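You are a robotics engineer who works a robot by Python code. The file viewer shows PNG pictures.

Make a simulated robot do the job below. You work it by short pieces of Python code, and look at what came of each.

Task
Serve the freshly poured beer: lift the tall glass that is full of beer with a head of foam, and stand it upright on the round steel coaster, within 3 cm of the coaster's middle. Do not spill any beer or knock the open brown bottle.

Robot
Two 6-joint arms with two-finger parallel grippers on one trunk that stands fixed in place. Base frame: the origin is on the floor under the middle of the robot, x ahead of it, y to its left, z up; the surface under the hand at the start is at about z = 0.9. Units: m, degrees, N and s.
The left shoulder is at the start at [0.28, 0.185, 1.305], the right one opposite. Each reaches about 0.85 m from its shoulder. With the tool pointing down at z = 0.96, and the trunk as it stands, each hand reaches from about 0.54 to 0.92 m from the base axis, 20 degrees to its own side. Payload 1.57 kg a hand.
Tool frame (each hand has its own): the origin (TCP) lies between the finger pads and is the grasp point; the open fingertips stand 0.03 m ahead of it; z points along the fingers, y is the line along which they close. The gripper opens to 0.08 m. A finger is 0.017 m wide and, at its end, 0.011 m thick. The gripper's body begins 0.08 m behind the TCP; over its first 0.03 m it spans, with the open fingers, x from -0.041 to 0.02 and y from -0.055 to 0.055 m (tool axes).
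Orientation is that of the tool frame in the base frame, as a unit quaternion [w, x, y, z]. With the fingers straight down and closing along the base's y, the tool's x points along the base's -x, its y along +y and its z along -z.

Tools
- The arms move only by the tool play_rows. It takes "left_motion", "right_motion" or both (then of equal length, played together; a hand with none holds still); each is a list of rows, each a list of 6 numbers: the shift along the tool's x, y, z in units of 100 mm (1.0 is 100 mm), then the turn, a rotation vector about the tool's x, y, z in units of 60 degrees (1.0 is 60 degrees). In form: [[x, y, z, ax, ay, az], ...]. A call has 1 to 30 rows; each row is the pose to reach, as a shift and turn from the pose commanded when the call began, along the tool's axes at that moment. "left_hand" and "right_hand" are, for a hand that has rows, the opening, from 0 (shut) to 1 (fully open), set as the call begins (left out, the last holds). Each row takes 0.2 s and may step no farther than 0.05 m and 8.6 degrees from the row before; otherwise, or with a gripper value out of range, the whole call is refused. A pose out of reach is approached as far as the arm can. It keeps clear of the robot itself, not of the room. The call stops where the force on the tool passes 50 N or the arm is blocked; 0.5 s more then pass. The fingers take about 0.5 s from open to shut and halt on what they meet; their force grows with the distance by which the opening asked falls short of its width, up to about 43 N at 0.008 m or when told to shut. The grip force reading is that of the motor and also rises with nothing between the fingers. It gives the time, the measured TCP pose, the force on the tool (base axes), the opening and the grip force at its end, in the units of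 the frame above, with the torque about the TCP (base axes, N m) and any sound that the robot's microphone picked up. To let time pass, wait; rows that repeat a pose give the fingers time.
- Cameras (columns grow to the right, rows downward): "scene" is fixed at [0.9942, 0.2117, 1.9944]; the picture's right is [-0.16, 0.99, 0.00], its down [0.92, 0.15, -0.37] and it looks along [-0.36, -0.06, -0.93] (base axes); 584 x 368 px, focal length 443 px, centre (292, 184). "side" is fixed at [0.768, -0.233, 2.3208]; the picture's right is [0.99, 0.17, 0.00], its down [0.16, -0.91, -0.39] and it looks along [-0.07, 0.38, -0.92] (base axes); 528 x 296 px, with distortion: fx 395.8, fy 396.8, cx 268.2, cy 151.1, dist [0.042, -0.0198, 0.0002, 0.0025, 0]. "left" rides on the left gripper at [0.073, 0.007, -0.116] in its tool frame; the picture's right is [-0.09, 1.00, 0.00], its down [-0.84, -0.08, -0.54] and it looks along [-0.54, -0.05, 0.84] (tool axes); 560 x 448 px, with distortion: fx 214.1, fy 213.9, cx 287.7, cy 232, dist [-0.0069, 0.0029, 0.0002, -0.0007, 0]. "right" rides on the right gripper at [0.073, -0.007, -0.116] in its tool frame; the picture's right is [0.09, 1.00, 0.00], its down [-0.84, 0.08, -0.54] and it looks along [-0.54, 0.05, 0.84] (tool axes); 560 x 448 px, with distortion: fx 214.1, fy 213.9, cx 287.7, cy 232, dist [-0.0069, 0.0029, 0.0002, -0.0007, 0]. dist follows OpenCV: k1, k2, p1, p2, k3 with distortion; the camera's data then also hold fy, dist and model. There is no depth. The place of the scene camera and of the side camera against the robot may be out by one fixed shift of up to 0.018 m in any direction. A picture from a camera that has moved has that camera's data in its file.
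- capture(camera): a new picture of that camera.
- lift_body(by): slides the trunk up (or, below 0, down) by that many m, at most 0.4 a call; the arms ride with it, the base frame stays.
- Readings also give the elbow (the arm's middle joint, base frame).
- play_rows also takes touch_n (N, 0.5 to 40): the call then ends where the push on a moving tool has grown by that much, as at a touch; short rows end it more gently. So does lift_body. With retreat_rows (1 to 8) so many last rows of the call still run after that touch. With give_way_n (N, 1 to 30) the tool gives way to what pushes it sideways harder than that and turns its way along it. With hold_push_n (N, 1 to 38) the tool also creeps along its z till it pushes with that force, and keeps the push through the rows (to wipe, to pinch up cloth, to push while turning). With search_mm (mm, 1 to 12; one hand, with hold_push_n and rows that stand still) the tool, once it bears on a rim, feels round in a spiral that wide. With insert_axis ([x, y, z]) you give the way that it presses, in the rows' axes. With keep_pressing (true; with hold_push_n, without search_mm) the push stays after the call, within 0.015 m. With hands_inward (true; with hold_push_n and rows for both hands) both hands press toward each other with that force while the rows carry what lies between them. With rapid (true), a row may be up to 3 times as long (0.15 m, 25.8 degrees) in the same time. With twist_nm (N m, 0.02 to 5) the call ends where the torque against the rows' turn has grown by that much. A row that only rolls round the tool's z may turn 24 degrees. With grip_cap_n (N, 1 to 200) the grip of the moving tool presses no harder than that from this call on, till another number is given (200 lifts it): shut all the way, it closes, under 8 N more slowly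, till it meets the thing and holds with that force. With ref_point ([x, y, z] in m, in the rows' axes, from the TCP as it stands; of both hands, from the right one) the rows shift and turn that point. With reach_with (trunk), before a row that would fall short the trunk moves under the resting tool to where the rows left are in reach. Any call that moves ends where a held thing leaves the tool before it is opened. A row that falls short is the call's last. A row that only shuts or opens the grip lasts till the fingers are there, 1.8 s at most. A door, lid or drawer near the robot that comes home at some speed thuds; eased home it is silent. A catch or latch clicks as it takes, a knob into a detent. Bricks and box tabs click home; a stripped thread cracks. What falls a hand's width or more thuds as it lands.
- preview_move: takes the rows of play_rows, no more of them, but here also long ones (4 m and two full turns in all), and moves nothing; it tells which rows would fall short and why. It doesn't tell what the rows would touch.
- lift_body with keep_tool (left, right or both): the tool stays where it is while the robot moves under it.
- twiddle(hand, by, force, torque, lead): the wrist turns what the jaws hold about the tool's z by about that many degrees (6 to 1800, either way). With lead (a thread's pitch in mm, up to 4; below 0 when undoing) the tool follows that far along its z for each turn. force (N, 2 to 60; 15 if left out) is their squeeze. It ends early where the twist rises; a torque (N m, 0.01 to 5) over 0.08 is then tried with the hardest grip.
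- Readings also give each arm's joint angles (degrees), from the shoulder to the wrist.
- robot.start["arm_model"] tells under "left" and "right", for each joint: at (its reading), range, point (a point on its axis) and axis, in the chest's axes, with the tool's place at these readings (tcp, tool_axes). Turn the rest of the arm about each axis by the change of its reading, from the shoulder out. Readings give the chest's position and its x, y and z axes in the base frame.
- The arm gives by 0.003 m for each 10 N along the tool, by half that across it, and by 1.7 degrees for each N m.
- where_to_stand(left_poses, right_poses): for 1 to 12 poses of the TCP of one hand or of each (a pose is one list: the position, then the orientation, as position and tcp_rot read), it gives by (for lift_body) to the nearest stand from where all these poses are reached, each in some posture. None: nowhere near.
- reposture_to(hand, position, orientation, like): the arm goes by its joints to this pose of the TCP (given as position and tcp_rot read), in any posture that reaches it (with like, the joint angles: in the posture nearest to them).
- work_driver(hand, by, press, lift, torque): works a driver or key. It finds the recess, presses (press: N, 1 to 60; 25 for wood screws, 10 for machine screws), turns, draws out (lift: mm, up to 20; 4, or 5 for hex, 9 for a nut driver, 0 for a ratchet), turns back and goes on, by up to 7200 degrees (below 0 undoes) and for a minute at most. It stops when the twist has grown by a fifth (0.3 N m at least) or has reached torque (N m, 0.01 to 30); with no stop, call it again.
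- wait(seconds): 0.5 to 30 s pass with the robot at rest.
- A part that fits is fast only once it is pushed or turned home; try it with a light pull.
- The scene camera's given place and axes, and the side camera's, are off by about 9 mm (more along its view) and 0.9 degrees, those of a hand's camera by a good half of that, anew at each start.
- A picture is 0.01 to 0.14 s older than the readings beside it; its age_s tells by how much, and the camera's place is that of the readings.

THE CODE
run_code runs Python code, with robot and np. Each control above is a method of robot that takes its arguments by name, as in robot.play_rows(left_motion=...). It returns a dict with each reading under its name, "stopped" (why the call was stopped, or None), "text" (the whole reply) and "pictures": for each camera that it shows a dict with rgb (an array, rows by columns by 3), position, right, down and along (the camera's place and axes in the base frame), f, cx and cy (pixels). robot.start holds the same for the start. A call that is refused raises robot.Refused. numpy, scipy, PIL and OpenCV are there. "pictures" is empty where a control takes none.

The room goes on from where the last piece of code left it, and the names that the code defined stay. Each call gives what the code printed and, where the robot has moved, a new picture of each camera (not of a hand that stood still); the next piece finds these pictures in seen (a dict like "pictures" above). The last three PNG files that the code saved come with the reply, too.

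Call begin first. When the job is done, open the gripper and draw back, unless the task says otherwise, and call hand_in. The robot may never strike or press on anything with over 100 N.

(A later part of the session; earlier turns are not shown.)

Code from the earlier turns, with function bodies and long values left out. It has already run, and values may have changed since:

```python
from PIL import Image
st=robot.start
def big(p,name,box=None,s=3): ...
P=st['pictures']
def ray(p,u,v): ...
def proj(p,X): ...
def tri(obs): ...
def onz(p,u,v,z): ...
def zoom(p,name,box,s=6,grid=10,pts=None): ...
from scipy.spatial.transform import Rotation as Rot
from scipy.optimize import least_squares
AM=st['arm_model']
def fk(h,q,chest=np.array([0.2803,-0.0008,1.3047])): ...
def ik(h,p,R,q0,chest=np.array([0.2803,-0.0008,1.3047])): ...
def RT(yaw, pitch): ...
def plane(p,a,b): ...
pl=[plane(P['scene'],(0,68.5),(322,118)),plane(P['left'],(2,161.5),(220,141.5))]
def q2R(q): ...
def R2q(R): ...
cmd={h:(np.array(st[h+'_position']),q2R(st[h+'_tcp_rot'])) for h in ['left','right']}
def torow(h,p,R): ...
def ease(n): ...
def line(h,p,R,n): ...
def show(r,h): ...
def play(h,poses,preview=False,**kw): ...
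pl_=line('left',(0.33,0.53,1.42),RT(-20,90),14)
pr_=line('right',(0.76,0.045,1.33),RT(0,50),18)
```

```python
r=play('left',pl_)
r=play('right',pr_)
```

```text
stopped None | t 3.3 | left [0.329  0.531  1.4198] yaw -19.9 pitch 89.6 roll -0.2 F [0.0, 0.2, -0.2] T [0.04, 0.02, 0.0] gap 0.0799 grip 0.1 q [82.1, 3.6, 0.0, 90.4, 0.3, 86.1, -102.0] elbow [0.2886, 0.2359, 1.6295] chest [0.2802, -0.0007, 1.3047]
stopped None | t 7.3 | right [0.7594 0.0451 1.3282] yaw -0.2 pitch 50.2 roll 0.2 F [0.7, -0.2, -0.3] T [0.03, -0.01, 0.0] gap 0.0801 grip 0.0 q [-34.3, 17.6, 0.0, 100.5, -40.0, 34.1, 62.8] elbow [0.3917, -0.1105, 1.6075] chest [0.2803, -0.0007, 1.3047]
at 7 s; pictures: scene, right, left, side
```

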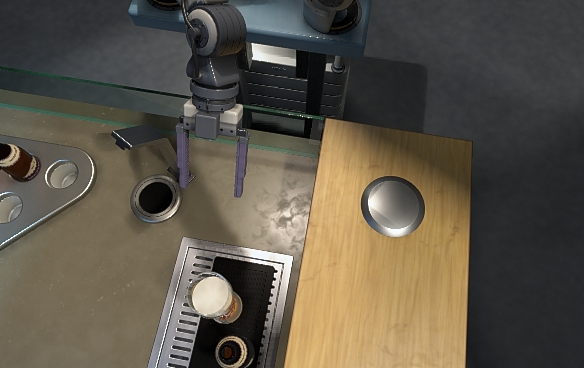

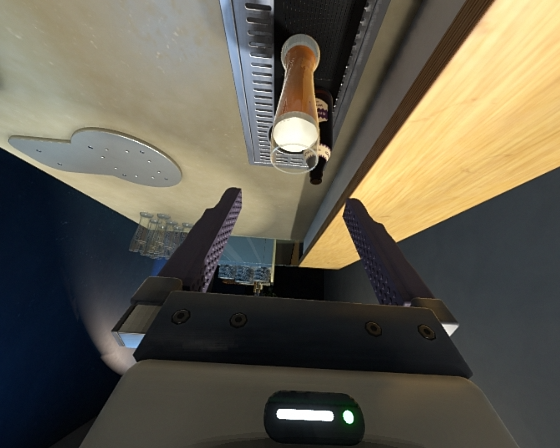

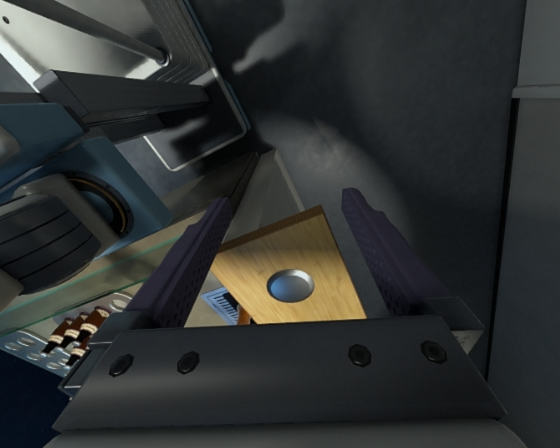

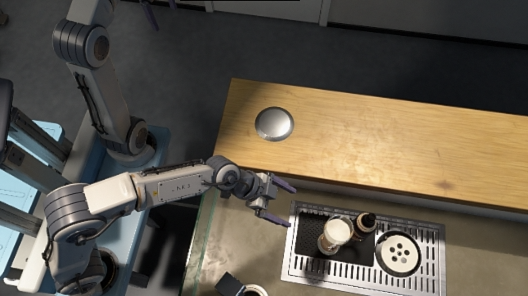

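```python
V1=seen['right'];L1=seen['left']
zoom(V1,'a.png',(240,20,360,200),6)
qa=np.array(r['right_joint angles'])
tp=np.array([0.80,0.045,1.30]);tR=RT(0,15)
qb,e=ik('right',tp,tR,[-30,30,0,110,40,-50,-20]);print(qb,e)
for s in np.linspace(0,1,9):
    p,R,pts=fk('right',qa+(qb-qa)*s);print(p,'cam',p+R@[0.073,0,-0.116],'wrist',pts[5])
```

```text
[-37.3463  28.0522   0.     117.3809  50.3475 -49.5481 -26.8917] 5.14027763196704e-09
[0.7603 0.0435 1.3284] cam [0.63   0.044  1.3709] wrist [0.6164 0.0436 1.5014]
[0.7501 0.0866 1.3069] cam [0.623  0.0626 1.3522] wrist [0.615  0.0458 1.4821]
[0.7455 0.122  1.2975] cam [0.621  0.0796 1.3362] wrist [0.6126 0.0475 1.4632]
[0.7483 0.146  1.2967] cam [0.6243 0.0935 1.3222] wrist [0.6095 0.0485 1.4445]
[0.7582 0.1559 1.3002] cam [0.6325 0.1021 1.3094] wrist [0.6055 0.049  1.4263]
[0.7727 0.15   1.3043] cam [0.6441 0.103  1.2971] wrist [0.6009 0.0489 1.4085]
[0.7877 0.1283 1.3061] cam [0.6567 0.0942 1.2847] wrist [0.5955 0.0482 1.3912]
[0.7984 0.0923 1.3045] cam [0.6664 0.0745 1.2719] wrist [0.5894 0.0469 1.3744]
[0.8   0.045 1.3  ] cam [0.6691 0.045  1.2595] wrist [0.5827 0.045  1.3583]
at 7 s; pictures: a.png
```

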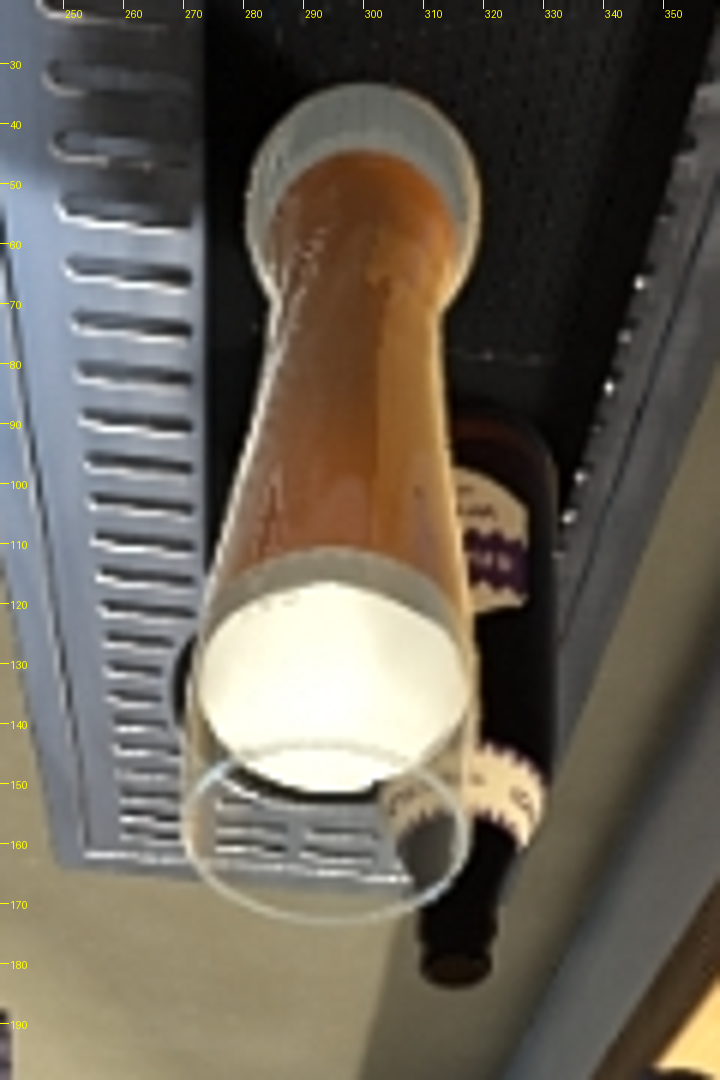

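```python
r=robot.reposture_to(hand='right',position=list(map(float,tp)),orientation=list(map(float,R2q(tR))),like=list(map(float,qb)))
show(r,'right');cmd['right']=(tp,tR)
V2=robot.capture(camera='right')['pictures']['right']
if r['stopped'] is None and abs(r['right_joint angles'][5]-qb[5])<10:
    ps=line('right',(0.82,0.045,1.16),RT(0,15),12)
    r=play('right',ps)
```

```text
stopped None | t 9.9 | right [0.799  0.0442 1.3   ] yaw 0.3 pitch 14.8 roll -0.0 F [-0.7, -0.1, 0.2] T [0.04, 0.0, 0.01] gap 0.0801 grip 0.0 q [-37.2, 28.1, 0.0, 117.6, 49.8, -49.8, -26.5] elbow [0.4293, -0.0726, 1.5761] chest [0.2803, -0.0007, 1.3047]
stopped None | t 12.7 | right [0.8197 0.0464 1.1595] yaw -0.0 pitch 14.8 roll 0.0 F [-0.6, -0.5, -0.3] T [0.0, 0.02, 0.04] gap 0.0801 grip 0.1 q [-35.5, 50.7, 0.0, 112.3, 39.5, -61.8, -11.1] elbow [0.5056, -0.0239, 1.4864] chest [0.2803, -0.0007, 1.3047]
at 13 s; pictures: scene, right, side
```

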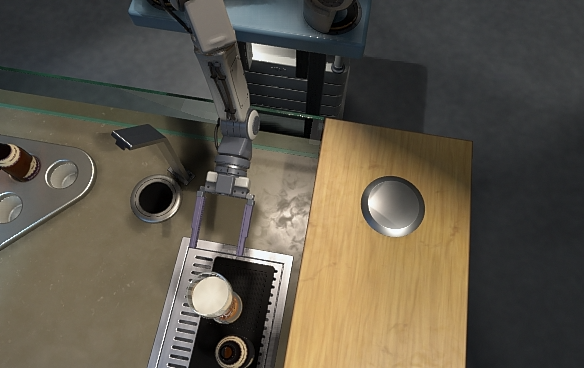

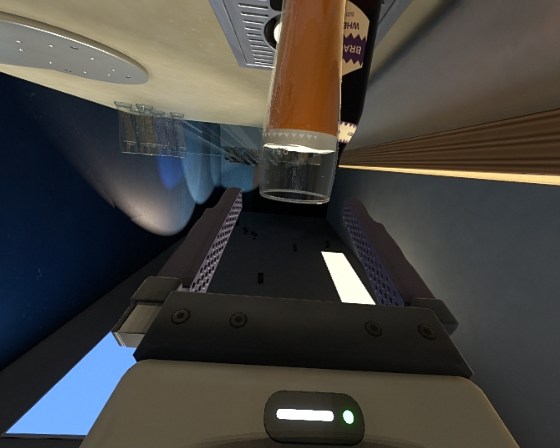

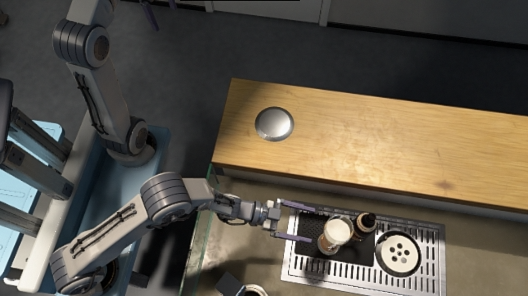

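```python
V3=seen['right']
r=play('right',line('right',(0.825,0.045,1.05),RT(0,15),12),touch_n=8)
V4=robot.capture(camera='right')['pictures']['right']
zoom(V4,'a.png',(210,20,390,320),4)
zoom(V3,'b.png',(230,0,390,220),5)
```

```text
stopped None | t 17.7 | right [0.8254 0.0438 1.0502] yaw -0.0 pitch 14.9 roll 0.0 F [0.5, -0.3, 0.4] T [-0.01, 0.0, -0.02] gap 0.0801 grip 0.0 q [-35.0, 69.0, 0.0, 102.0, 36.7, -68.0, -5.6] elbow [0.5435, 0.0002, 1.3902] chest [0.2803, -0.0007, 1.3047]
at 18 s; pictures: scene, right, side, a.png, b.png
```

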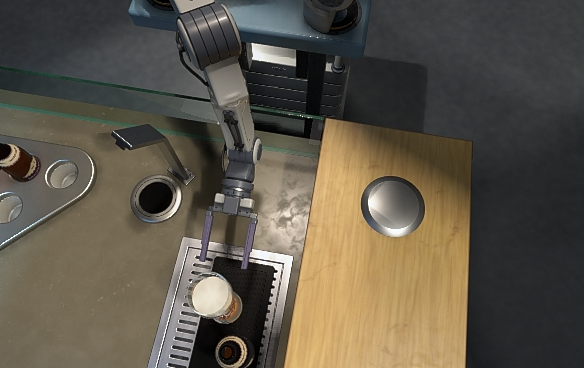

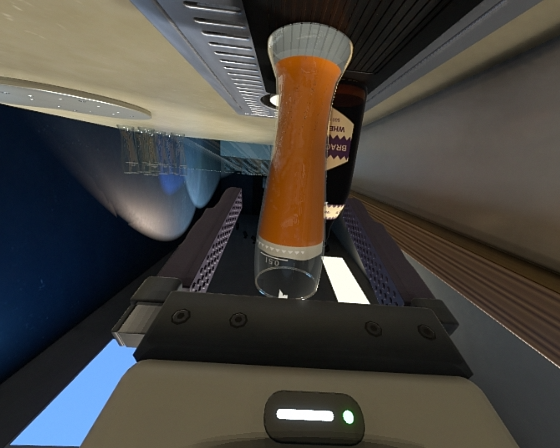

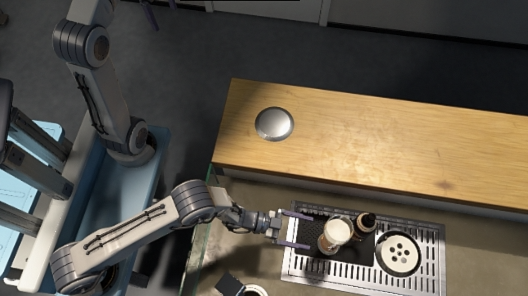

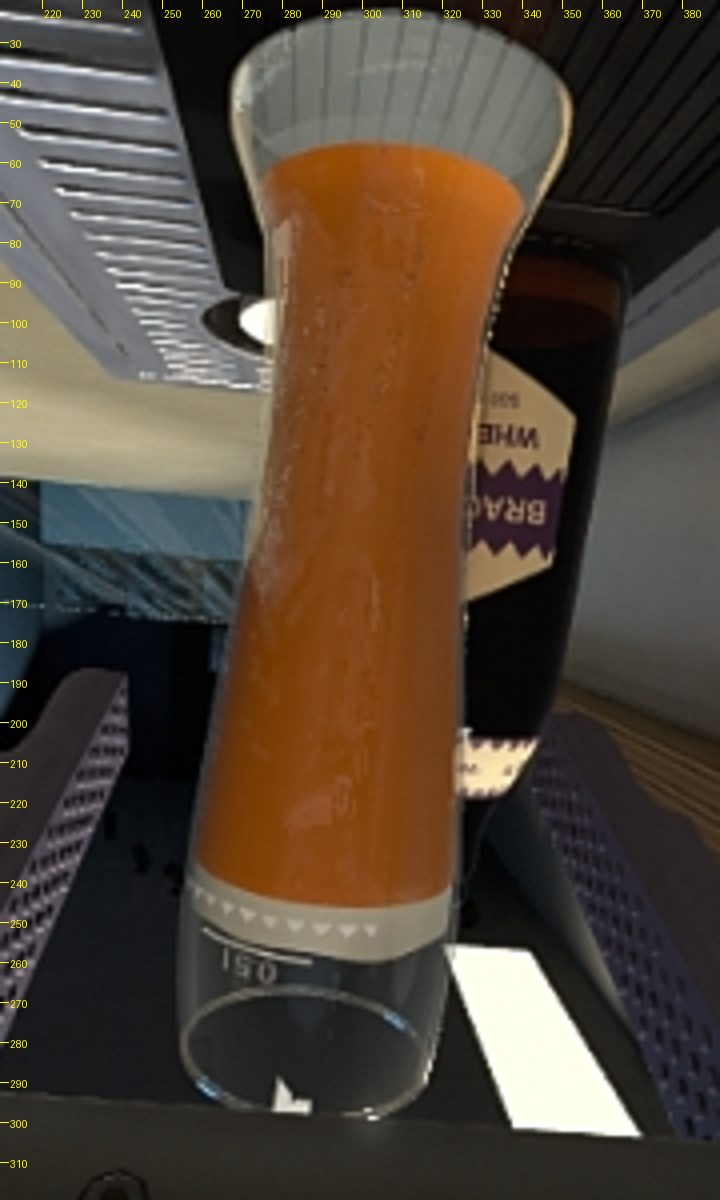

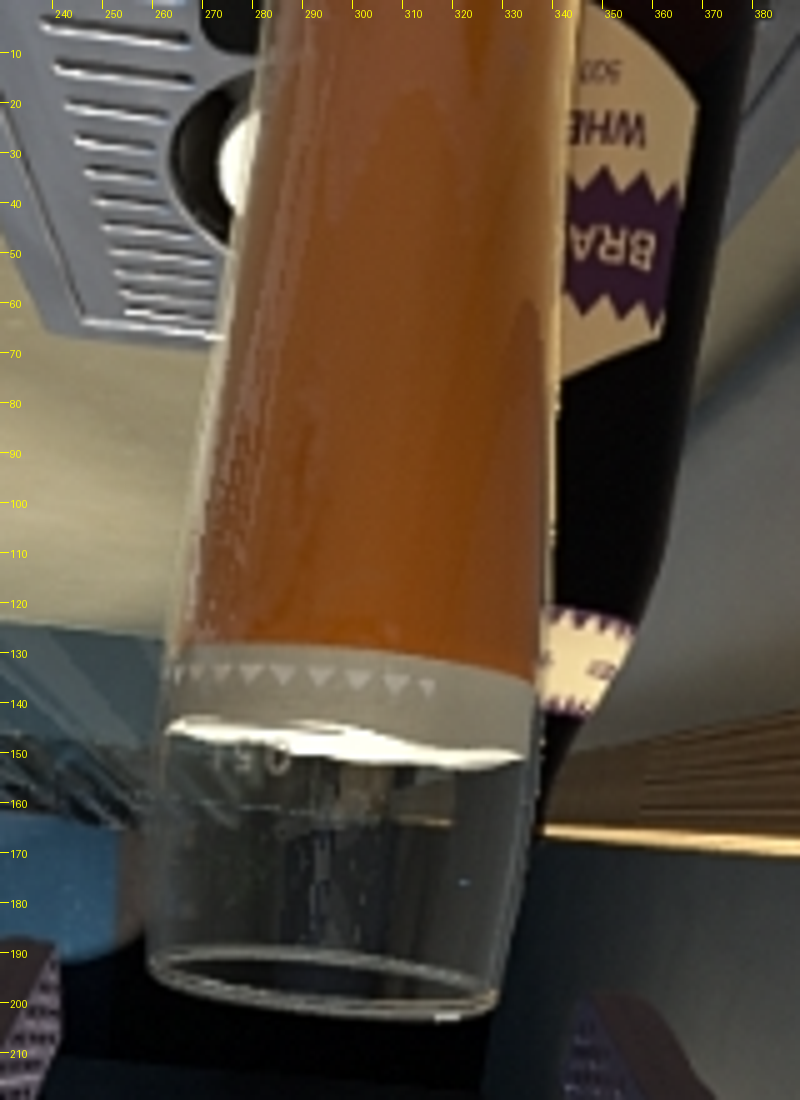

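```python
def z2p(box,s,pts): return [(box[0]+x/s-.5,box[1]+y/s-.5) for x,y in pts]
rim=[(P['right'],z2p((270,170),8,[(480,690),(480,862),(592,775),(368,775)])),
 (V1,z2p((240,20),6,[(184,835),(468,835),(325,745),(325,921),(230,900),(420,900),(225,770)])),
 (V3,z2p((230,0),5,[(149,965),(498,1000),(320,955),(320,1012),(440,1019),(220,950)])),
 (V4,z2p((210,20),4,[(183,1045),(428,1075),(305,989),(205,1090),(395,1022),(240,997)]))]
base=[(P['right'],z2p((270,170),8,[(400,352),(314,430),(483,420),(345,372),(455,372)])),
 (V1,z2p((240,20),6,[(365,84),(247,200),(481,205),(285,117),(450,122)])),
 (V4,z2p((210,20),4,[(385,9),(300,25),(480,25),(245,62),(550,70)]))]
def circres(x,obs):
    th=np.linspace(0,2*np.pi,1440);C=np.stack([x[0]+x[3]*np.cos(th),x[1]+x[3]*np.sin(th),x[2]+0*th],1);out=[]
    for p,pts in obs:
        uv=proj(p,C)
        for q in pts: out.append(np.min(np.linalg.norm(uv-q,axis=1)))
    return np.array(out)
s1=least_squares(circres,[0.912,0.047,1.166,0.038],args=(rim,),diff_step=1e-4);print('rim',s1.x,s1.fun.round(1))
s2=least_squares(circres,[0.912,0.047,0.92,0.038],args=(base,),diff_step=1e-4);print('base',s2.x,s2.fun.round(1))
gx,gy=s1.x[:2]
L=z2p((210,20),4,[(231,110),(243,170),(262,235),(266,300),(262,400),(253,500),(238,600),(218,700),(200,800),(185,900),(178,1000)])
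Rr=z2p((210,20),4,[(572,115),(556,180),(524,245),(500,310),(481,400),(471,500),(467,600),(466,700),(464,800),(459,900),(447,1000)])
def side(p,pts):
    o_=[]
    for u,v in pts:
        o,d=ray(p,u,v);t=((np.array([gx,gy])-o[:2])@d[:2])/(d[:2]@d[:2]);X=o+t*d
        o_.append((X[2],X[1]))
    return np.array(o_)
a=side(V4,L);b=side(V4,Rr)
for z in np.arange(0.93,1.16,0.01):
    yl=np.interp(z,a[:,0],a[:,1]);yr=np.interp(z,b[:,0],b[:,1]);print('%.2f w %.4f mid %.4f'%(z,yr-yl,(yr+yl)/2))
# finger tips as seen, in the tool frame
pT=np.array(r['right_position']);RTl=q2R(r['right_tcp_rot'])
print(proj(V4,[pT+RTl@np.array([sx*0.0085,sy*0.04,0.03]) for sx in (1,-1) for sy in (-1,1)]))
zoom(V4,'a.png',(210,170,390,230),7)
```

```text
rim [0.9283 0.0547 1.1523 0.0388] [1.7 0.7 1.3 0.5 0.6 0.7 0.  0.3 0.2 0.2 0.6 0.4 0.6 0.3 1.  1.3 0.4 0.  1.  1.2 0.5 0.4 0.7]
base [0.9245 0.0554 0.9122 0.0379] [1.3 0.3 1.3 0.7 1.1 0.8 0.5 0.9 0.8 0.3 0.9 0.3 0.2 0.1 1.7]
0.93 w 0.0646 mid 0.0547
0.94 w 0.0582 mid 0.0549
0.95 w 0.0548 mid 0.0545
0.96 w 0.0538 mid 0.0542
0.97 w 0.0531 mid 0.0542
0.98 w 0.0537 mid 0.0542
0.99 w 0.0544 mid 0.0543
1.00 w 0.0560 mid 0.0544
1.01 w 0.0579 mid 0.0544
1.02 w 0.0600 mid 0.0545
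1.03 w 0.0627 mid 0.0545
1.04 w 0.0654 mid 0.0544
1.05 w 0.0678 mid 0.0543
1.06 w 0.0702 mid 0.0543
1.07 w 0.0724 mid 0.0542
1.08 w 0.0743 mid 0.0541
1.09 w 0.0762 mid 0.0541
1.10 w 0.0776 mid 0.0539
1.11 w 0.0783 mid 0.0538
1.12 w 0.0788 mid 0.0538
1.13 w 0.0792 mid 0.0538
1.14 w 0.0793 mid 0.0538
1.15 w 0.0793 mid 0.0538
[[233.1923 192.7179]
 [340.8442 201.8869]
 [234.1823 213.261 ]
 [335.999  221.4152]]
at 18 s; pictures: a.png
```

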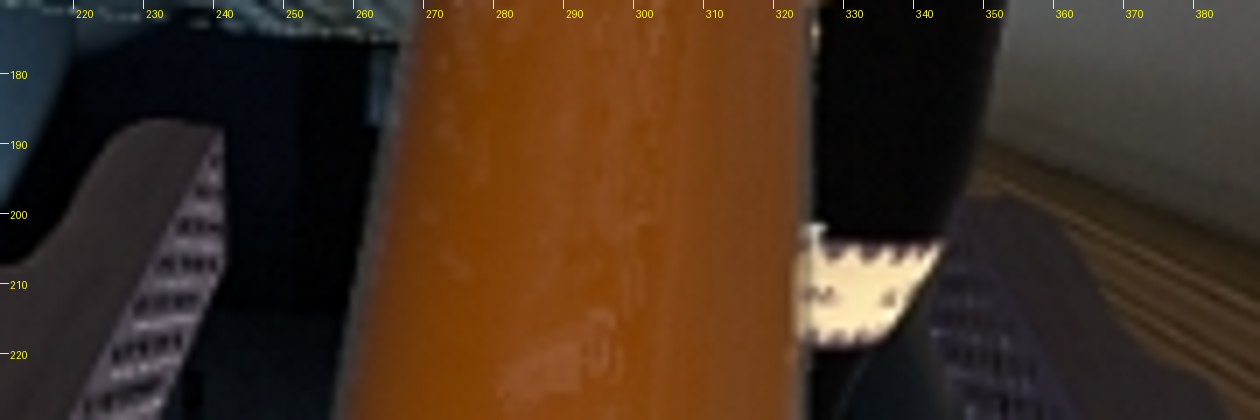

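```python
zoom(P['right'],'a.png',(190,175,260,300),9)
zoom(V1,'b.png',(330,185,420,310),9)
zoom(V1,'c.png',(180,175,260,300),9)
```

```text
at 18 s; pictures: a.png, b.png, c.png
```

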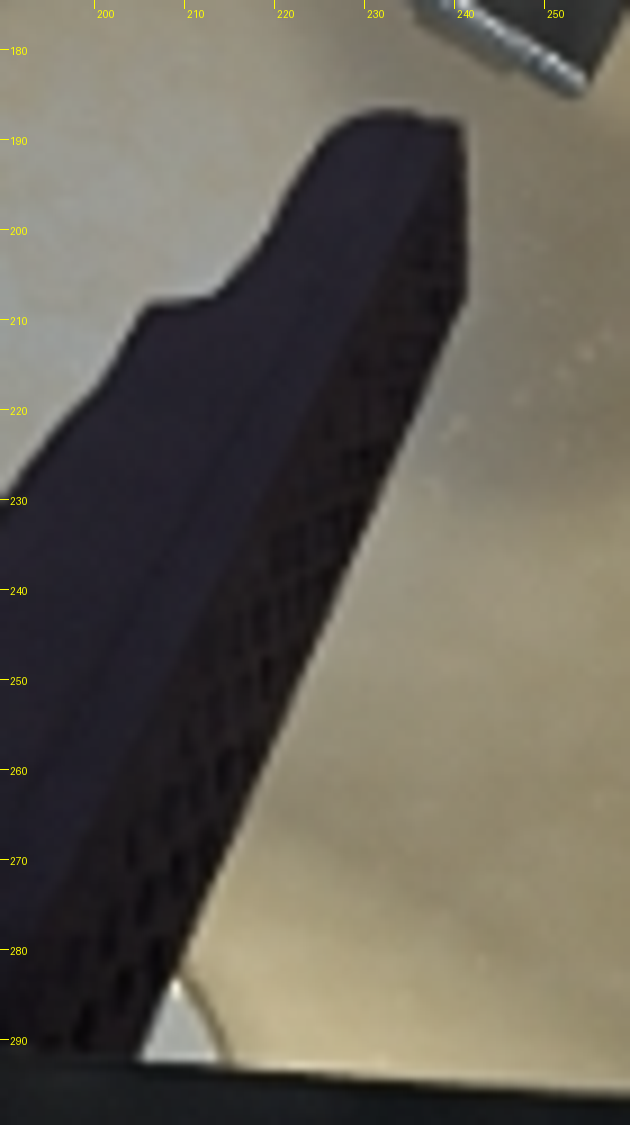

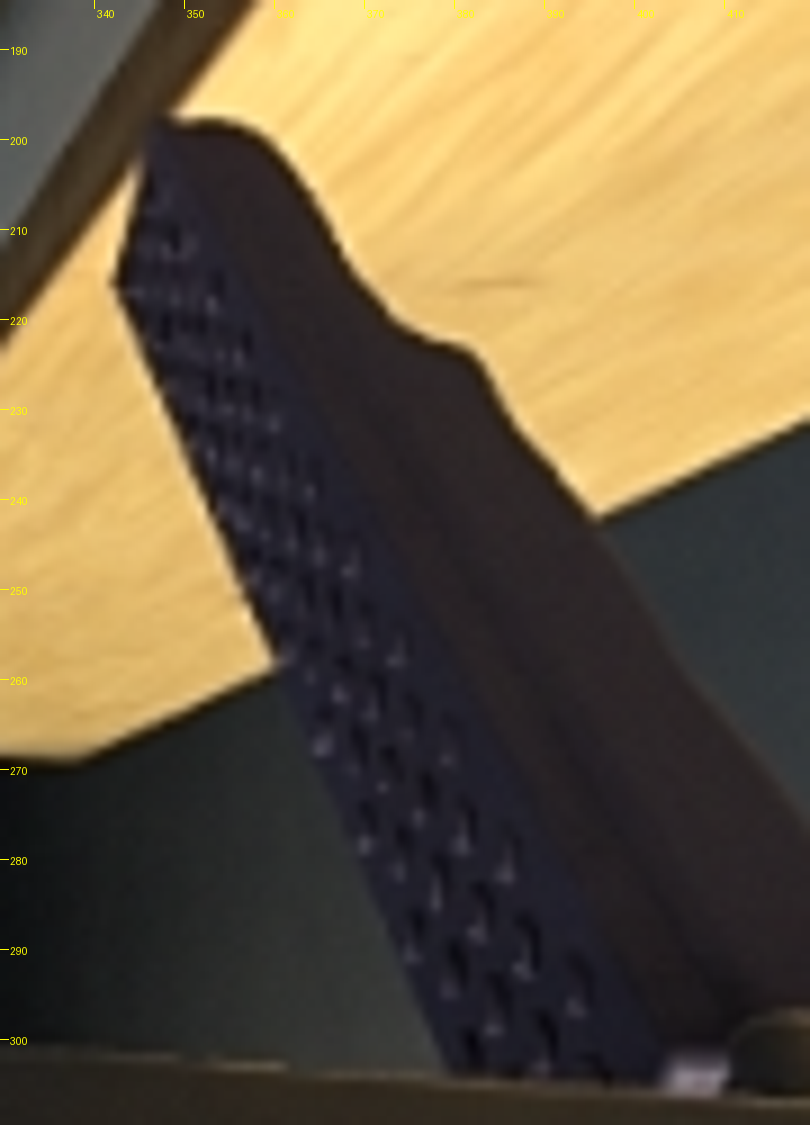

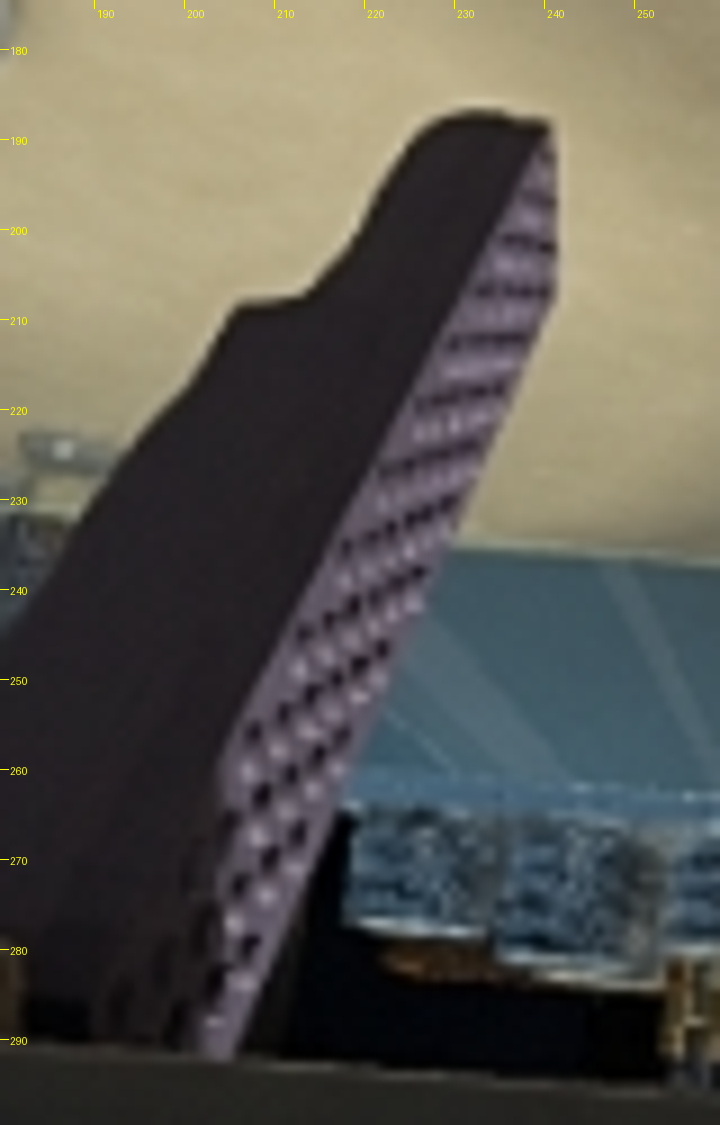

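```python
def adj(p,x):
    Rc=np.stack([p['right'],p['down'],p['along']],1);R2=Rc@Rot.from_rotvec(x[3:6]).as_matrix()
    o=dict(p);o['position']=np.array(p['position'])+Rc@x[:3];o['right'],o['down'],o['along']=R2.T;return o
def circ_signed(c,p,pts):
    out=[]
    for u,v in pts:
        o,d=ray(p,u,v);t=(c[2]-o[2])/d[2];X=o+t*d;e=X[:2]-c[:2];n=np.linalg.norm(e)
        Y=np.r_[c[:2]+e/n*c[3],c[2]];T=np.r_[-e[1],e[0],0]/n
        a,b=proj(p,[Y,Y+T*1e-4]);tt=(b-a)/np.linalg.norm(b-a);w=np.array([u,v])-a
        out.append(tt[0]*w[1]-tt[1]*w[0])
    return out
pT=np.array(st['right_position']);RTl=q2R(st['right_tcp_rot'])
tips=np.array([[0.0085,-0.04,0.03],[0.0085,0.04,0.03],[-0.0085,-0.04,0.03],[-0.0085,0.04,0.03]])
tipuv=np.array([[240.8,187.7],[346.6,197.2],[241.3,207.5],[342,216]])
pL=np.array(st['left_position']);RL=q2R(st['left_tcp_rot'])
tipuvL=np.array([[227.2,197.2],[342,188],[231.8,217],[341,208]])
ptsobs={'coaster':[('scene',P['scene'],392.5,206),('side',P['side'],274,123.5),('right',P['right'],481.5,188.2),('left',P['left'],321,223),('left',L1,290,285.3)],
'corner':[('scene',P['scene'],325,118),('side',P['side'],212,163),('right',P['right'],448,94),('left',P['left'],223,141.7)],
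'corner2':[('scene',P['scene'],472.5,141),('side',P['side'],232,78),('left',P['left'],417,127)],
'tray':[('scene',P['scene'],182.3,236.3),('side',P['side'],280.5,279.5),('right',P['right'],283.7,180.4),('left',P['left'],169.7,227.3)],
'tip1':[('scene',P['scene'],112.5,131),('right',P['right'],230.5,168.5),('left',P['left'],12,263.5)],
'tip2':[('scene',P['scene'],131,146),('right',P['right'],254.5,184),('left',P['left'],45,272)],
'opb':[('scene',P['scene'],195,175.5),('right',P['right'],285,127),('left',P['left'],144.5,180)],
'bottle':[('scene',P['scene'],227.5,352),('side',P['side'],369.5,219),('right',P['right'],339,285.5),('right',V1,315.5,181)]}
names=list(ptsobs);cams=['right','left','scene','side']
X0=np.concatenate([tri([(p,u,v) for c,p,u,v in ptsobs[n]])[0] for n in names])
rimS=z2p((150,230),7,[(430,293),(258,440),(400,622),(558,450)])
def res(x):
    c={k:x[6*i:6*i+6] for i,k in enumerate(cams)};g=x[24:30];X=x[30:].reshape(-1,3);out=[]
    for k in cams:
        s=(0.004,0.007) if k in('right','left') else (0.012,0.012)
        out+=list(c[k][:3]/s[0])+list(c[k][3:]/s[1])
    out+=list(((proj(adj(P['right'],c['right']),pT+tips@RTl.T)-tipuv)/0.8).ravel())
    out+=list(((proj(adj(P['left'],c['left']),pL+tips@RL.T)-tipuvL)/1.0).ravel())
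    for p,pts in rim: out+=circ_signed(np.r_[g[:2],g[2],g[3]],adj(p,c['right']),pts)
    for p,pts in base: out+=circ_signed(np.r_[g[:2],g[4],g[5]],adj(p,c['right']),pts)
    out+=circ_signed(np.r_[g[:2],g[2],g[3]],adj(P['scene'],c['scene']),rimS)
    for n,Xi in zip(names,X):
        for k,p,u,v in ptsobs[n]: out+=list(proj(adj(p,c[k]),Xi)[0]-[u,v])
    return np.array(out)
S=least_squares(res,np.r_[np.zeros(24),0.925,0.05,1.153,0.039,0.912,0.038,X0],loss='soft_l1',x_scale=0.01)
CAL={k:S.x[6*i:6*i+6] for i,k in enumerate(cams)};print(CAL);G=S.x[24:30];print('glass',G)
for n,Xi in zip(names,S.x[30:].reshape(-1,3)):print(n,Xi)
print(S.fun.round(1))
gx,gy=G[:2];a=side(adj(V4,CAL['right']),L);b=side(adj(V4,CAL['right']),Rr)
prof=[]
for z in np.arange(0.92,1.16,0.01):
    yl=np.interp(z,a[:,0],a[:,1]);yr=np.interp(z,b[:,0],b[:,1]);prof.append((z,yr-yl));print('%.2f w %.4f mid %.4f'%(z,yr-yl,(yr+yl)/2))
```

```text
{'right': array([-0.0034,  0.006 , -0.0026, -0.0013, -0.0064, -0.0043]), 'left': array([ 0.0016,  0.0012,  0.009 , -0.0087,  0.0024, -0.0061]), 'scene': array([-0.0017,  0.0015,  0.0034, -0.0186,  0.0057, -0.0116]), 'side': array([ 0.    , -0.0066,  0.0028,  0.    , -0.0015,  0.0039])}
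glass [0.9283 0.0499 1.1593 0.0393 0.9138 0.0379]
coaster [0.6794 0.3768 1.1173]
corner [0.502  0.2085 1.1105]
corner2 [0.5048 0.5326 1.1196]
tray [ 0.7802 -0.0954  0.9038]
tip1 [ 0.6587 -0.1991  1.2083]
tip2 [ 0.684  -0.1537  1.2089]
opb [ 0.6157 -0.1049  0.9046]
bottle [1.018  0.1029 1.1391]
[-0.8  1.5 -0.7 -0.2 -0.9 -0.6  0.4  0.3  2.2 -1.2  0.3 -0.9 -0.1  0.1  0.3 -1.5  0.5 -1.   0.  -0.5  0.2  0.  -0.1  0.3  0.  -0.2  0.2 -0.4  0.1  0.7 -0.4
  0.6  0.2 -0.9 -0.4 -0.7  1.   0.2 -0.6  1.3  0.7 -0.2  0.  -0.1 -0.3 -0.2 -0.3 -0.3  0.4 -0.7 -0.7 -0.3 -0.1 -0.8 -0.2 -0.5 -0.8  0.4  0.2 -0.4 -0.1  0.9
  0.3  0.5  0.3  0.6  0.4  0.1 -0.6  0.5  0.4 -0.1 -0.1  0.5 -0.3  0.4 -0.4 -0.4  2.   0.1  1.   0.   0.9 -1.8 -0.4  0.8 -1.2  0.1  0.3  1.5  0.3 -0.4  0.4
  0.5 -0.  -0.4 -0.1 -0.5 -0.4  0.3 -0.4 -0.1  0.5  0.2  0.3 -0.1  0.1  0.3 -0.7  0.2  0.2  0.2 -0.1  0.1  0.1  0.  -0.1 -0.1  0.   0.1 -0.1  0.1  0.1 -0.5
  0.   0.3 -0.   0.1  0.2  0.2 -0.2 -0.2 -1.  -0.1  0.5 -0.8  0.4  0.1  0.2 -0.5]
0.92 w 0.0747 mid 0.0495
0.93 w 0.0692 mid 0.0500
0.94 w 0.0613 mid 0.0503
0.95 w 0.0571 mid 0.0500
0.96 w 0.0552 mid 0.0498
0.97 w 0.0542 mid 0.0495
0.98 w 0.0543 mid 0.0497
0.99 w 0.0550 mid 0.0497
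1.00 w 0.0560 mid 0.0499
1.01 w 0.0579 mid 0.0500
1.02 w 0.0598 mid 0.0500
1.03 w 0.0622 mid 0.0501
1.04 w 0.0649 mid 0.0500
1.05 w 0.0675 mid 0.0500
1.06 w 0.0699 mid 0.0499
1.07 w 0.0723 mid 0.0499
1.08 w 0.0745 mid 0.0498
1.09 w 0.0763 mid 0.0498
1.10 w 0.0781 mid 0.0498
1.11 w 0.0794 mid 0.0495
1.12 w 0.0799 mid 0.0496
1.13 w 0.0804 mid 0.0496
1.14 w 0.0807 mid 0.0496
1.15 w 0.0807 mid 0.0496
at 18 s; pictures: none, as the robot has not moved
```

```python
r=play('right',line('right',(0.875,0.050,1.045),RT(0,15),10),touch_n=3)
V5=adj(robot.capture(camera='right')['pictures']['right'],CAL['right'])
pts=[]
for z,w in prof:
    D=np.linalg.norm(G[:2]-V5['position'][:2]);rr=w/2
    for s in(-1,1): pts.append([G[0]-rr*rr/D,G[1]+s*rr*np.sqrt(1-(rr/D)**2),z])
zoom(V5,'a.png',(180,0,430,320),4,pts=proj(V5,np.array(pts)))
```

```text
stopped None | t 20.5 | right [0.8767 0.0498 1.0451] yaw -0.1 pitch 14.9 roll -0.1 F [-0.4, -1.0, -0.9] T [0.04, 0.0, 0.01] gap 0.0801 grip 0.1 q [-31.9, 72.6, 0.0, 90.1, 35.7, -60.8, -10.4] elbow [0.5552, -0.0132, 1.3731] chest [0.2803, -0.0007, 1.3047]
at 21 s; pictures: scene, right, side, a.png
```

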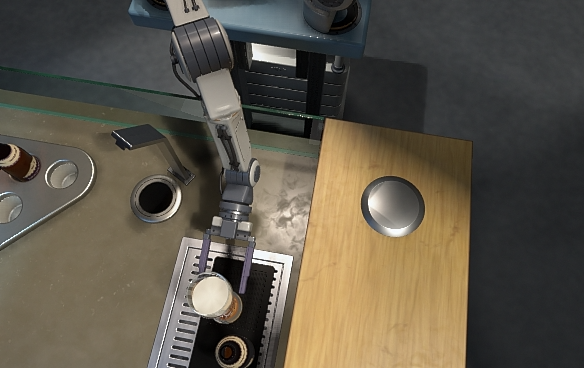

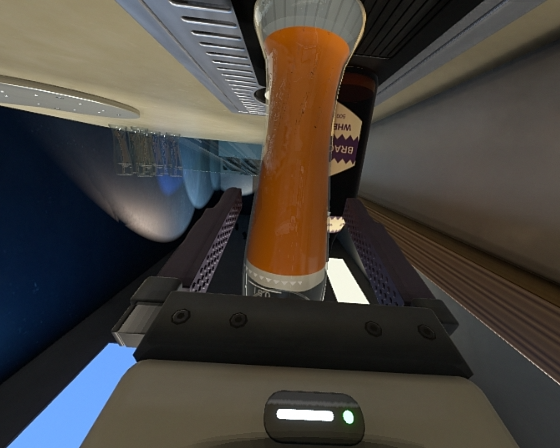

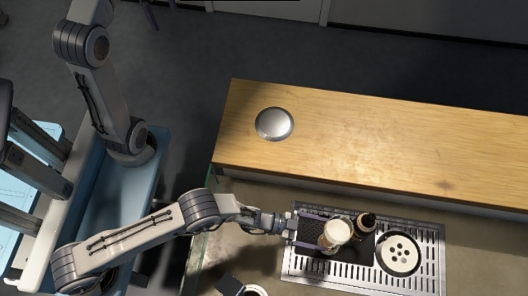

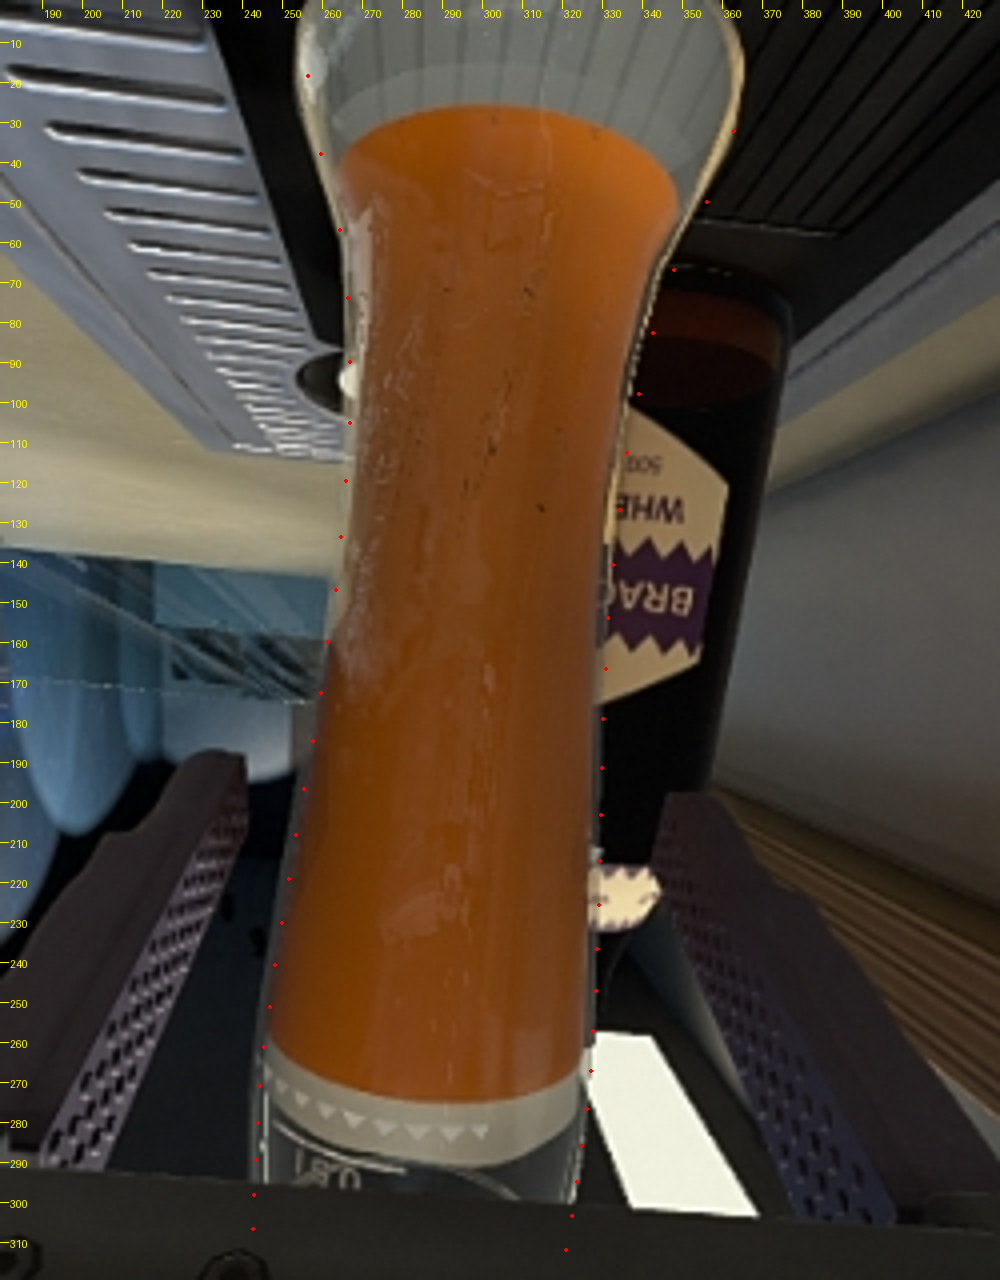

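```python
r=play('right',line('right',(0.927,0.0493,1.045),RT(0,15),12),touch_n=3)
w=robot.wait(seconds=1.0);show(w,'right');F0=np.array(w['right_contact_force']);T0=np.array(w['right_torque'])
V6=adj(robot.capture(camera='right')['pictures']['right'],CAL['right'])
zoom(V6,'a.png',(170,0,430,320),4)
```

```text
stopped None | t 23.5 | right [0.9263 0.048  1.0443] yaw -0.0 pitch 14.9 roll 0.0 F [0.1, -0.2, 0.0] T [-0.01, -0.01, 0.03] gap 0.0801 grip 0.2 q [-28.6, 76.5, 0.0, 77.4, 35.4, -52.9, -15.3] elbow [0.5681, -0.0255, 1.3479] chest [0.2803, -0.0007, 1.3047]
stopped None | t 24.5 | right [0.9263 0.0481 1.0444] yaw -0.1 pitch 14.9 roll -0.1 F [0.3, 0.7, -0.7] T [0.0, 0.01, -0.01] gap 0.0801 grip 0.1 q [-28.6, 76.4, 0.0, 77.4, 35.3, -52.9, -15.3] elbow [0.5681, -0.0255, 1.3479] chest [0.2803, -0.0007, 1.3047]
at 25 s; pictures: scene, right, side, a.png
```

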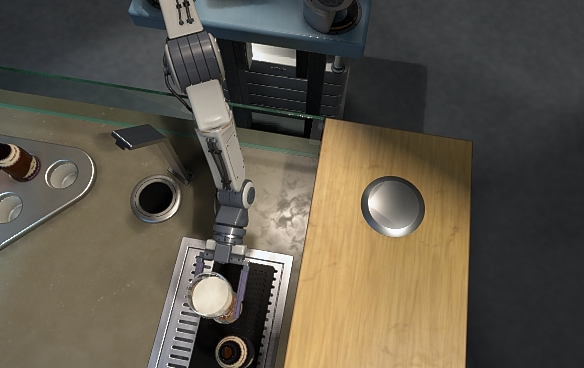

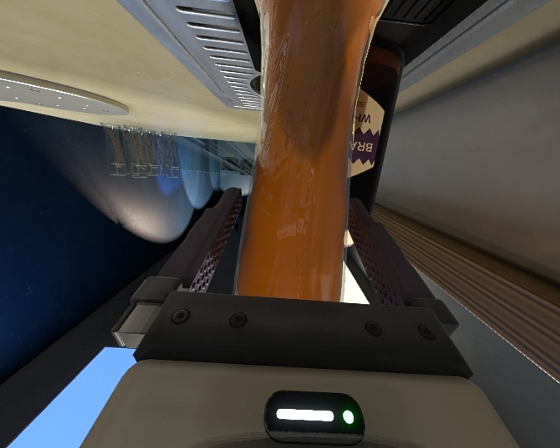

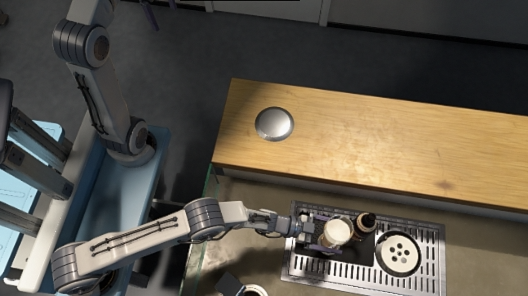

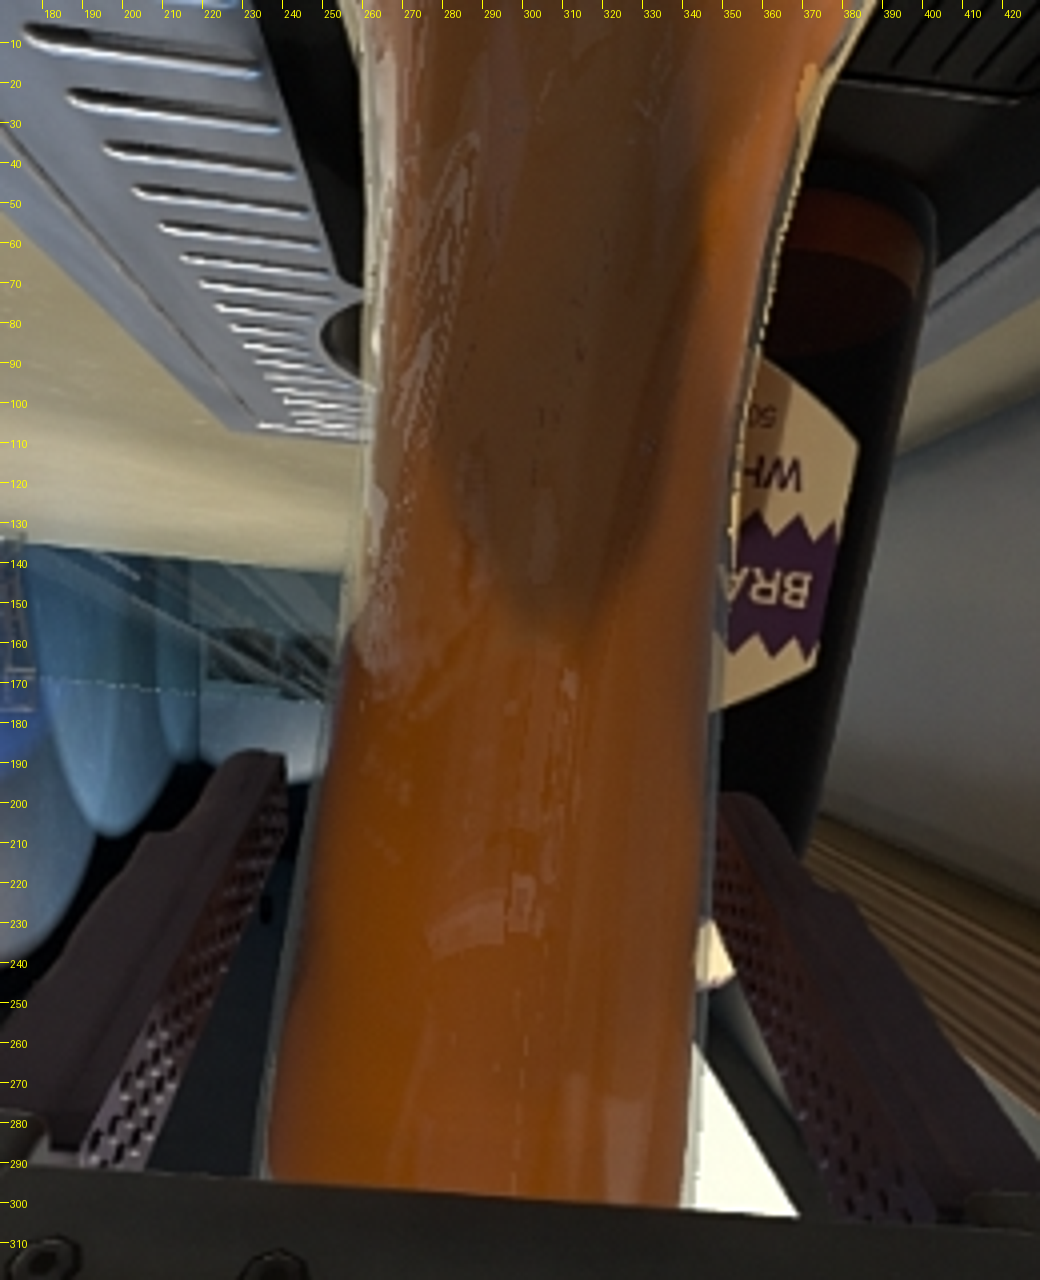

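```python
a=side(V6,z2p((170,0),4,[(360,300),(356,500),(340,620),(320,750),(296,880),(274,1020),(256,1160)]))
b=side(V6,z2p((170,0),4,[(772,300),(741,500),(730,620),(721,750),(714,880),(706,1020),(697,1160)]))
mids=[]
for z in [1.0,1.02,1.04,1.05,1.06,1.07]:
    yl=np.interp(z,a[:,0],a[:,1]);yr=np.interp(z,b[:,0],b[:,1]);print(z,yr-yl,(yr+yl)/2);mids.append((yr+yl)/2)
dy=np.mean(mids)-0.0481;print(dy)
assert abs(dy)<0.004
r=play('right',line('right',cmd['right'][0]+[0.001,dy,0],RT(0,15),3))
r=play('right',[cmd['right']]*8,right_hand=0.0,grip_cap_n=6)
```

```text
1.0 0.05499605407872567 0.049722550308324946
1.02 0.05892611333639826 0.04960759173199799
1.04 0.06369212323527387 0.04937549159685639
1.05 0.0660408593570649 0.04924286226431943
1.06 0.06822411002854302 0.04919297565693893
1.07 0.07035642758377565 0.04911762249143568
0.0012765156749788911
stopped None | t 25.7 | right [0.9296 0.0499 1.0452] yaw -0.1 pitch 14.9 roll -0.1 F [-0.4, -0.3, 0.9] T [-0.01, -0.02, 0.0] gap 0.0801 grip 0.0 q [-28.6, 76.6, 0.0, 76.7, 35.6, -52.4, -15.7] elbow [0.5681, -0.0255, 1.3479] chest [0.2803, -0.0007, 1.3047]
stopped None | t 28.3 | right [0.9297 0.0499 1.0448] yaw -0.0 pitch 14.8 roll 0.0 F [-0.1, -3.6, 1.4] T [-0.09, 0.04, 0.01] gap 0.0712 grip 3.9 q [-28.6, 76.7, 0.0, 76.5, 35.8, -52.4, -15.9] elbow [0.5653, -0.0297, 1.3454] chest [0.2803, -0.0009, 1.3047]
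at 28 s; pictures: scene, right, side
```

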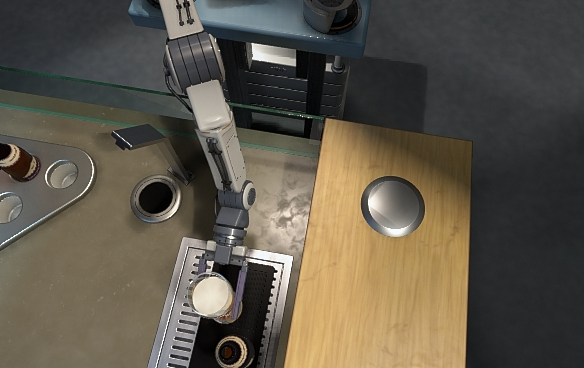

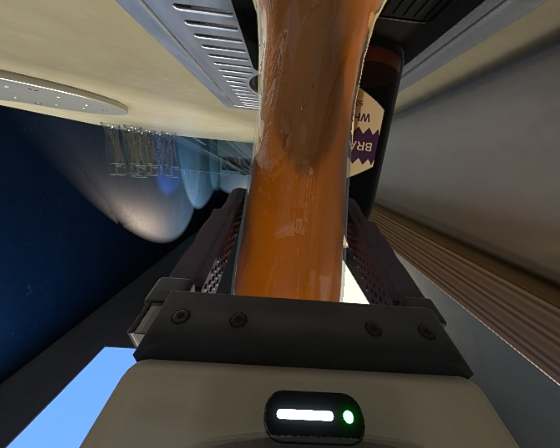

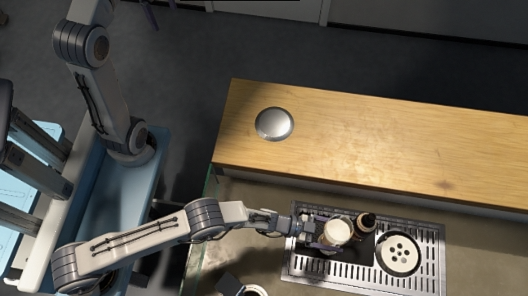

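```python
ps=line('right',cmd['right'][0]+[0,-0.0017,0],RT(0,15),3);ps+= [ps[-1]]*6
r=play('right',ps,right_hand=0.0,grip_cap_n=6)
w=robot.wait(seconds=1.0);show(w,'right')
```

```text
stopped None | t 31.2 | right [0.9277 0.0481 1.0446] yaw 0.1 pitch 14.8 roll 0.1 F [0.9, 1.2, -0.5] T [0.06, 0.01, 0.0] gap 0.0713 grip 4.5 q [-28.5, 76.4, 0.0, 77.1, 35.4, -52.6, -15.4] elbow [0.5663, -0.031, 1.3511] chest [0.2805, -0.0006, 1.3046]
stopped None | t 32.2 | right [0.9277 0.048  1.0447] yaw -0.0 pitch 14.7 roll 0.0 F [0.0, 1.5, -2.8] T [0.03, 0.03, -0.04] gap 0.0712 grip 5.0 q [-28.5, 76.4, 0.0, 77.1, 35.5, -52.6, -15.5] elbow [0.5663, -0.031, 1.3511] chest [0.2806, -0.0006, 1.3046]
at 32 s; pictures: scene, side
```

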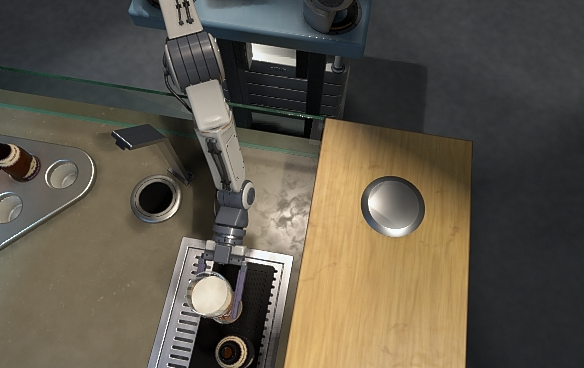

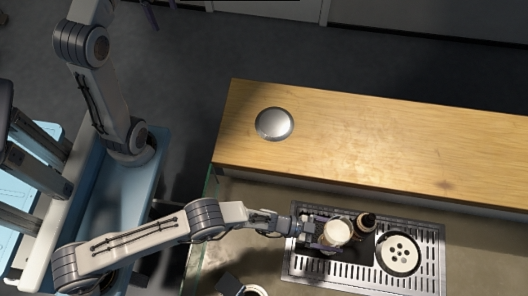

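```python
ps=line('right',cmd['right'][0]+[0,0.0004,0],RT(0,15),2);ps+= [ps[-1]]*4
r=play('right',ps,right_hand=0.0,grip_cap_n=32)
V7=robot.capture(camera='right')['pictures']['right'];pg=np.array(r['right_position']);Rg=q2R(r['right_tcp_rot'])
r=play('right',line('right',cmd['right'][0]+[0,0,0.02],RT(0,15),10))
w=robot.wait(seconds=1.5);show(w,'right')
V8=robot.capture(camera='right')['pictures']['right']
Image.fromarray(np.hstack([V7['rgb'][:320,170:430],V8['rgb'][:320,170:430]])).resize((1560,960),Image.BICUBIC).save('a.png')
```

```text
stopped None | t 34.1 | right [0.9275 0.0483 1.0446] yaw 0.0 pitch 14.8 roll -0.2 F [1.8, -0.1, -0.3] T [-0.13, -0.07, 0.01] gap 0.0707 grip 24.6 q [-28.6, 76.5, 0.0, 77.1, 35.5, -52.7, -15.7] elbow [0.5681, -0.0255, 1.3467] chest [0.2806, -0.0007, 1.3046]
stopped None | t 36.3 | right [0.9275 0.0492 1.066 ] yaw 0.1 pitch 15.0 roll 0.1 F [-0.5, -0.8, -9.1] T [-0.01, -0.02, -0.01] gap 0.0707 grip 24.7 q [-28.6, 73.1, 0.0, 79.7, 35.9, -52.0, -16.1] elbow [0.5667, -0.0319, 1.3692] chest [0.2807, -0.0007, 1.3046]
stopped None | t 37.8 | right [0.9275 0.0491 1.0657] yaw -0.0 pitch 15.0 roll 0.0 F [-0.3, 0.0, -9.3] T [-0.01, 0.02, 0.03] gap 0.0707 grip 24.5 q [-28.6, 73.1, 0.0, 79.7, 35.9, -52.0, -16.1] elbow [0.5659, -0.0306, 1.3655] chest [0.2807, -0.0007, 1.3046]
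at 38 s; pictures: scene, right, side, a.png
```

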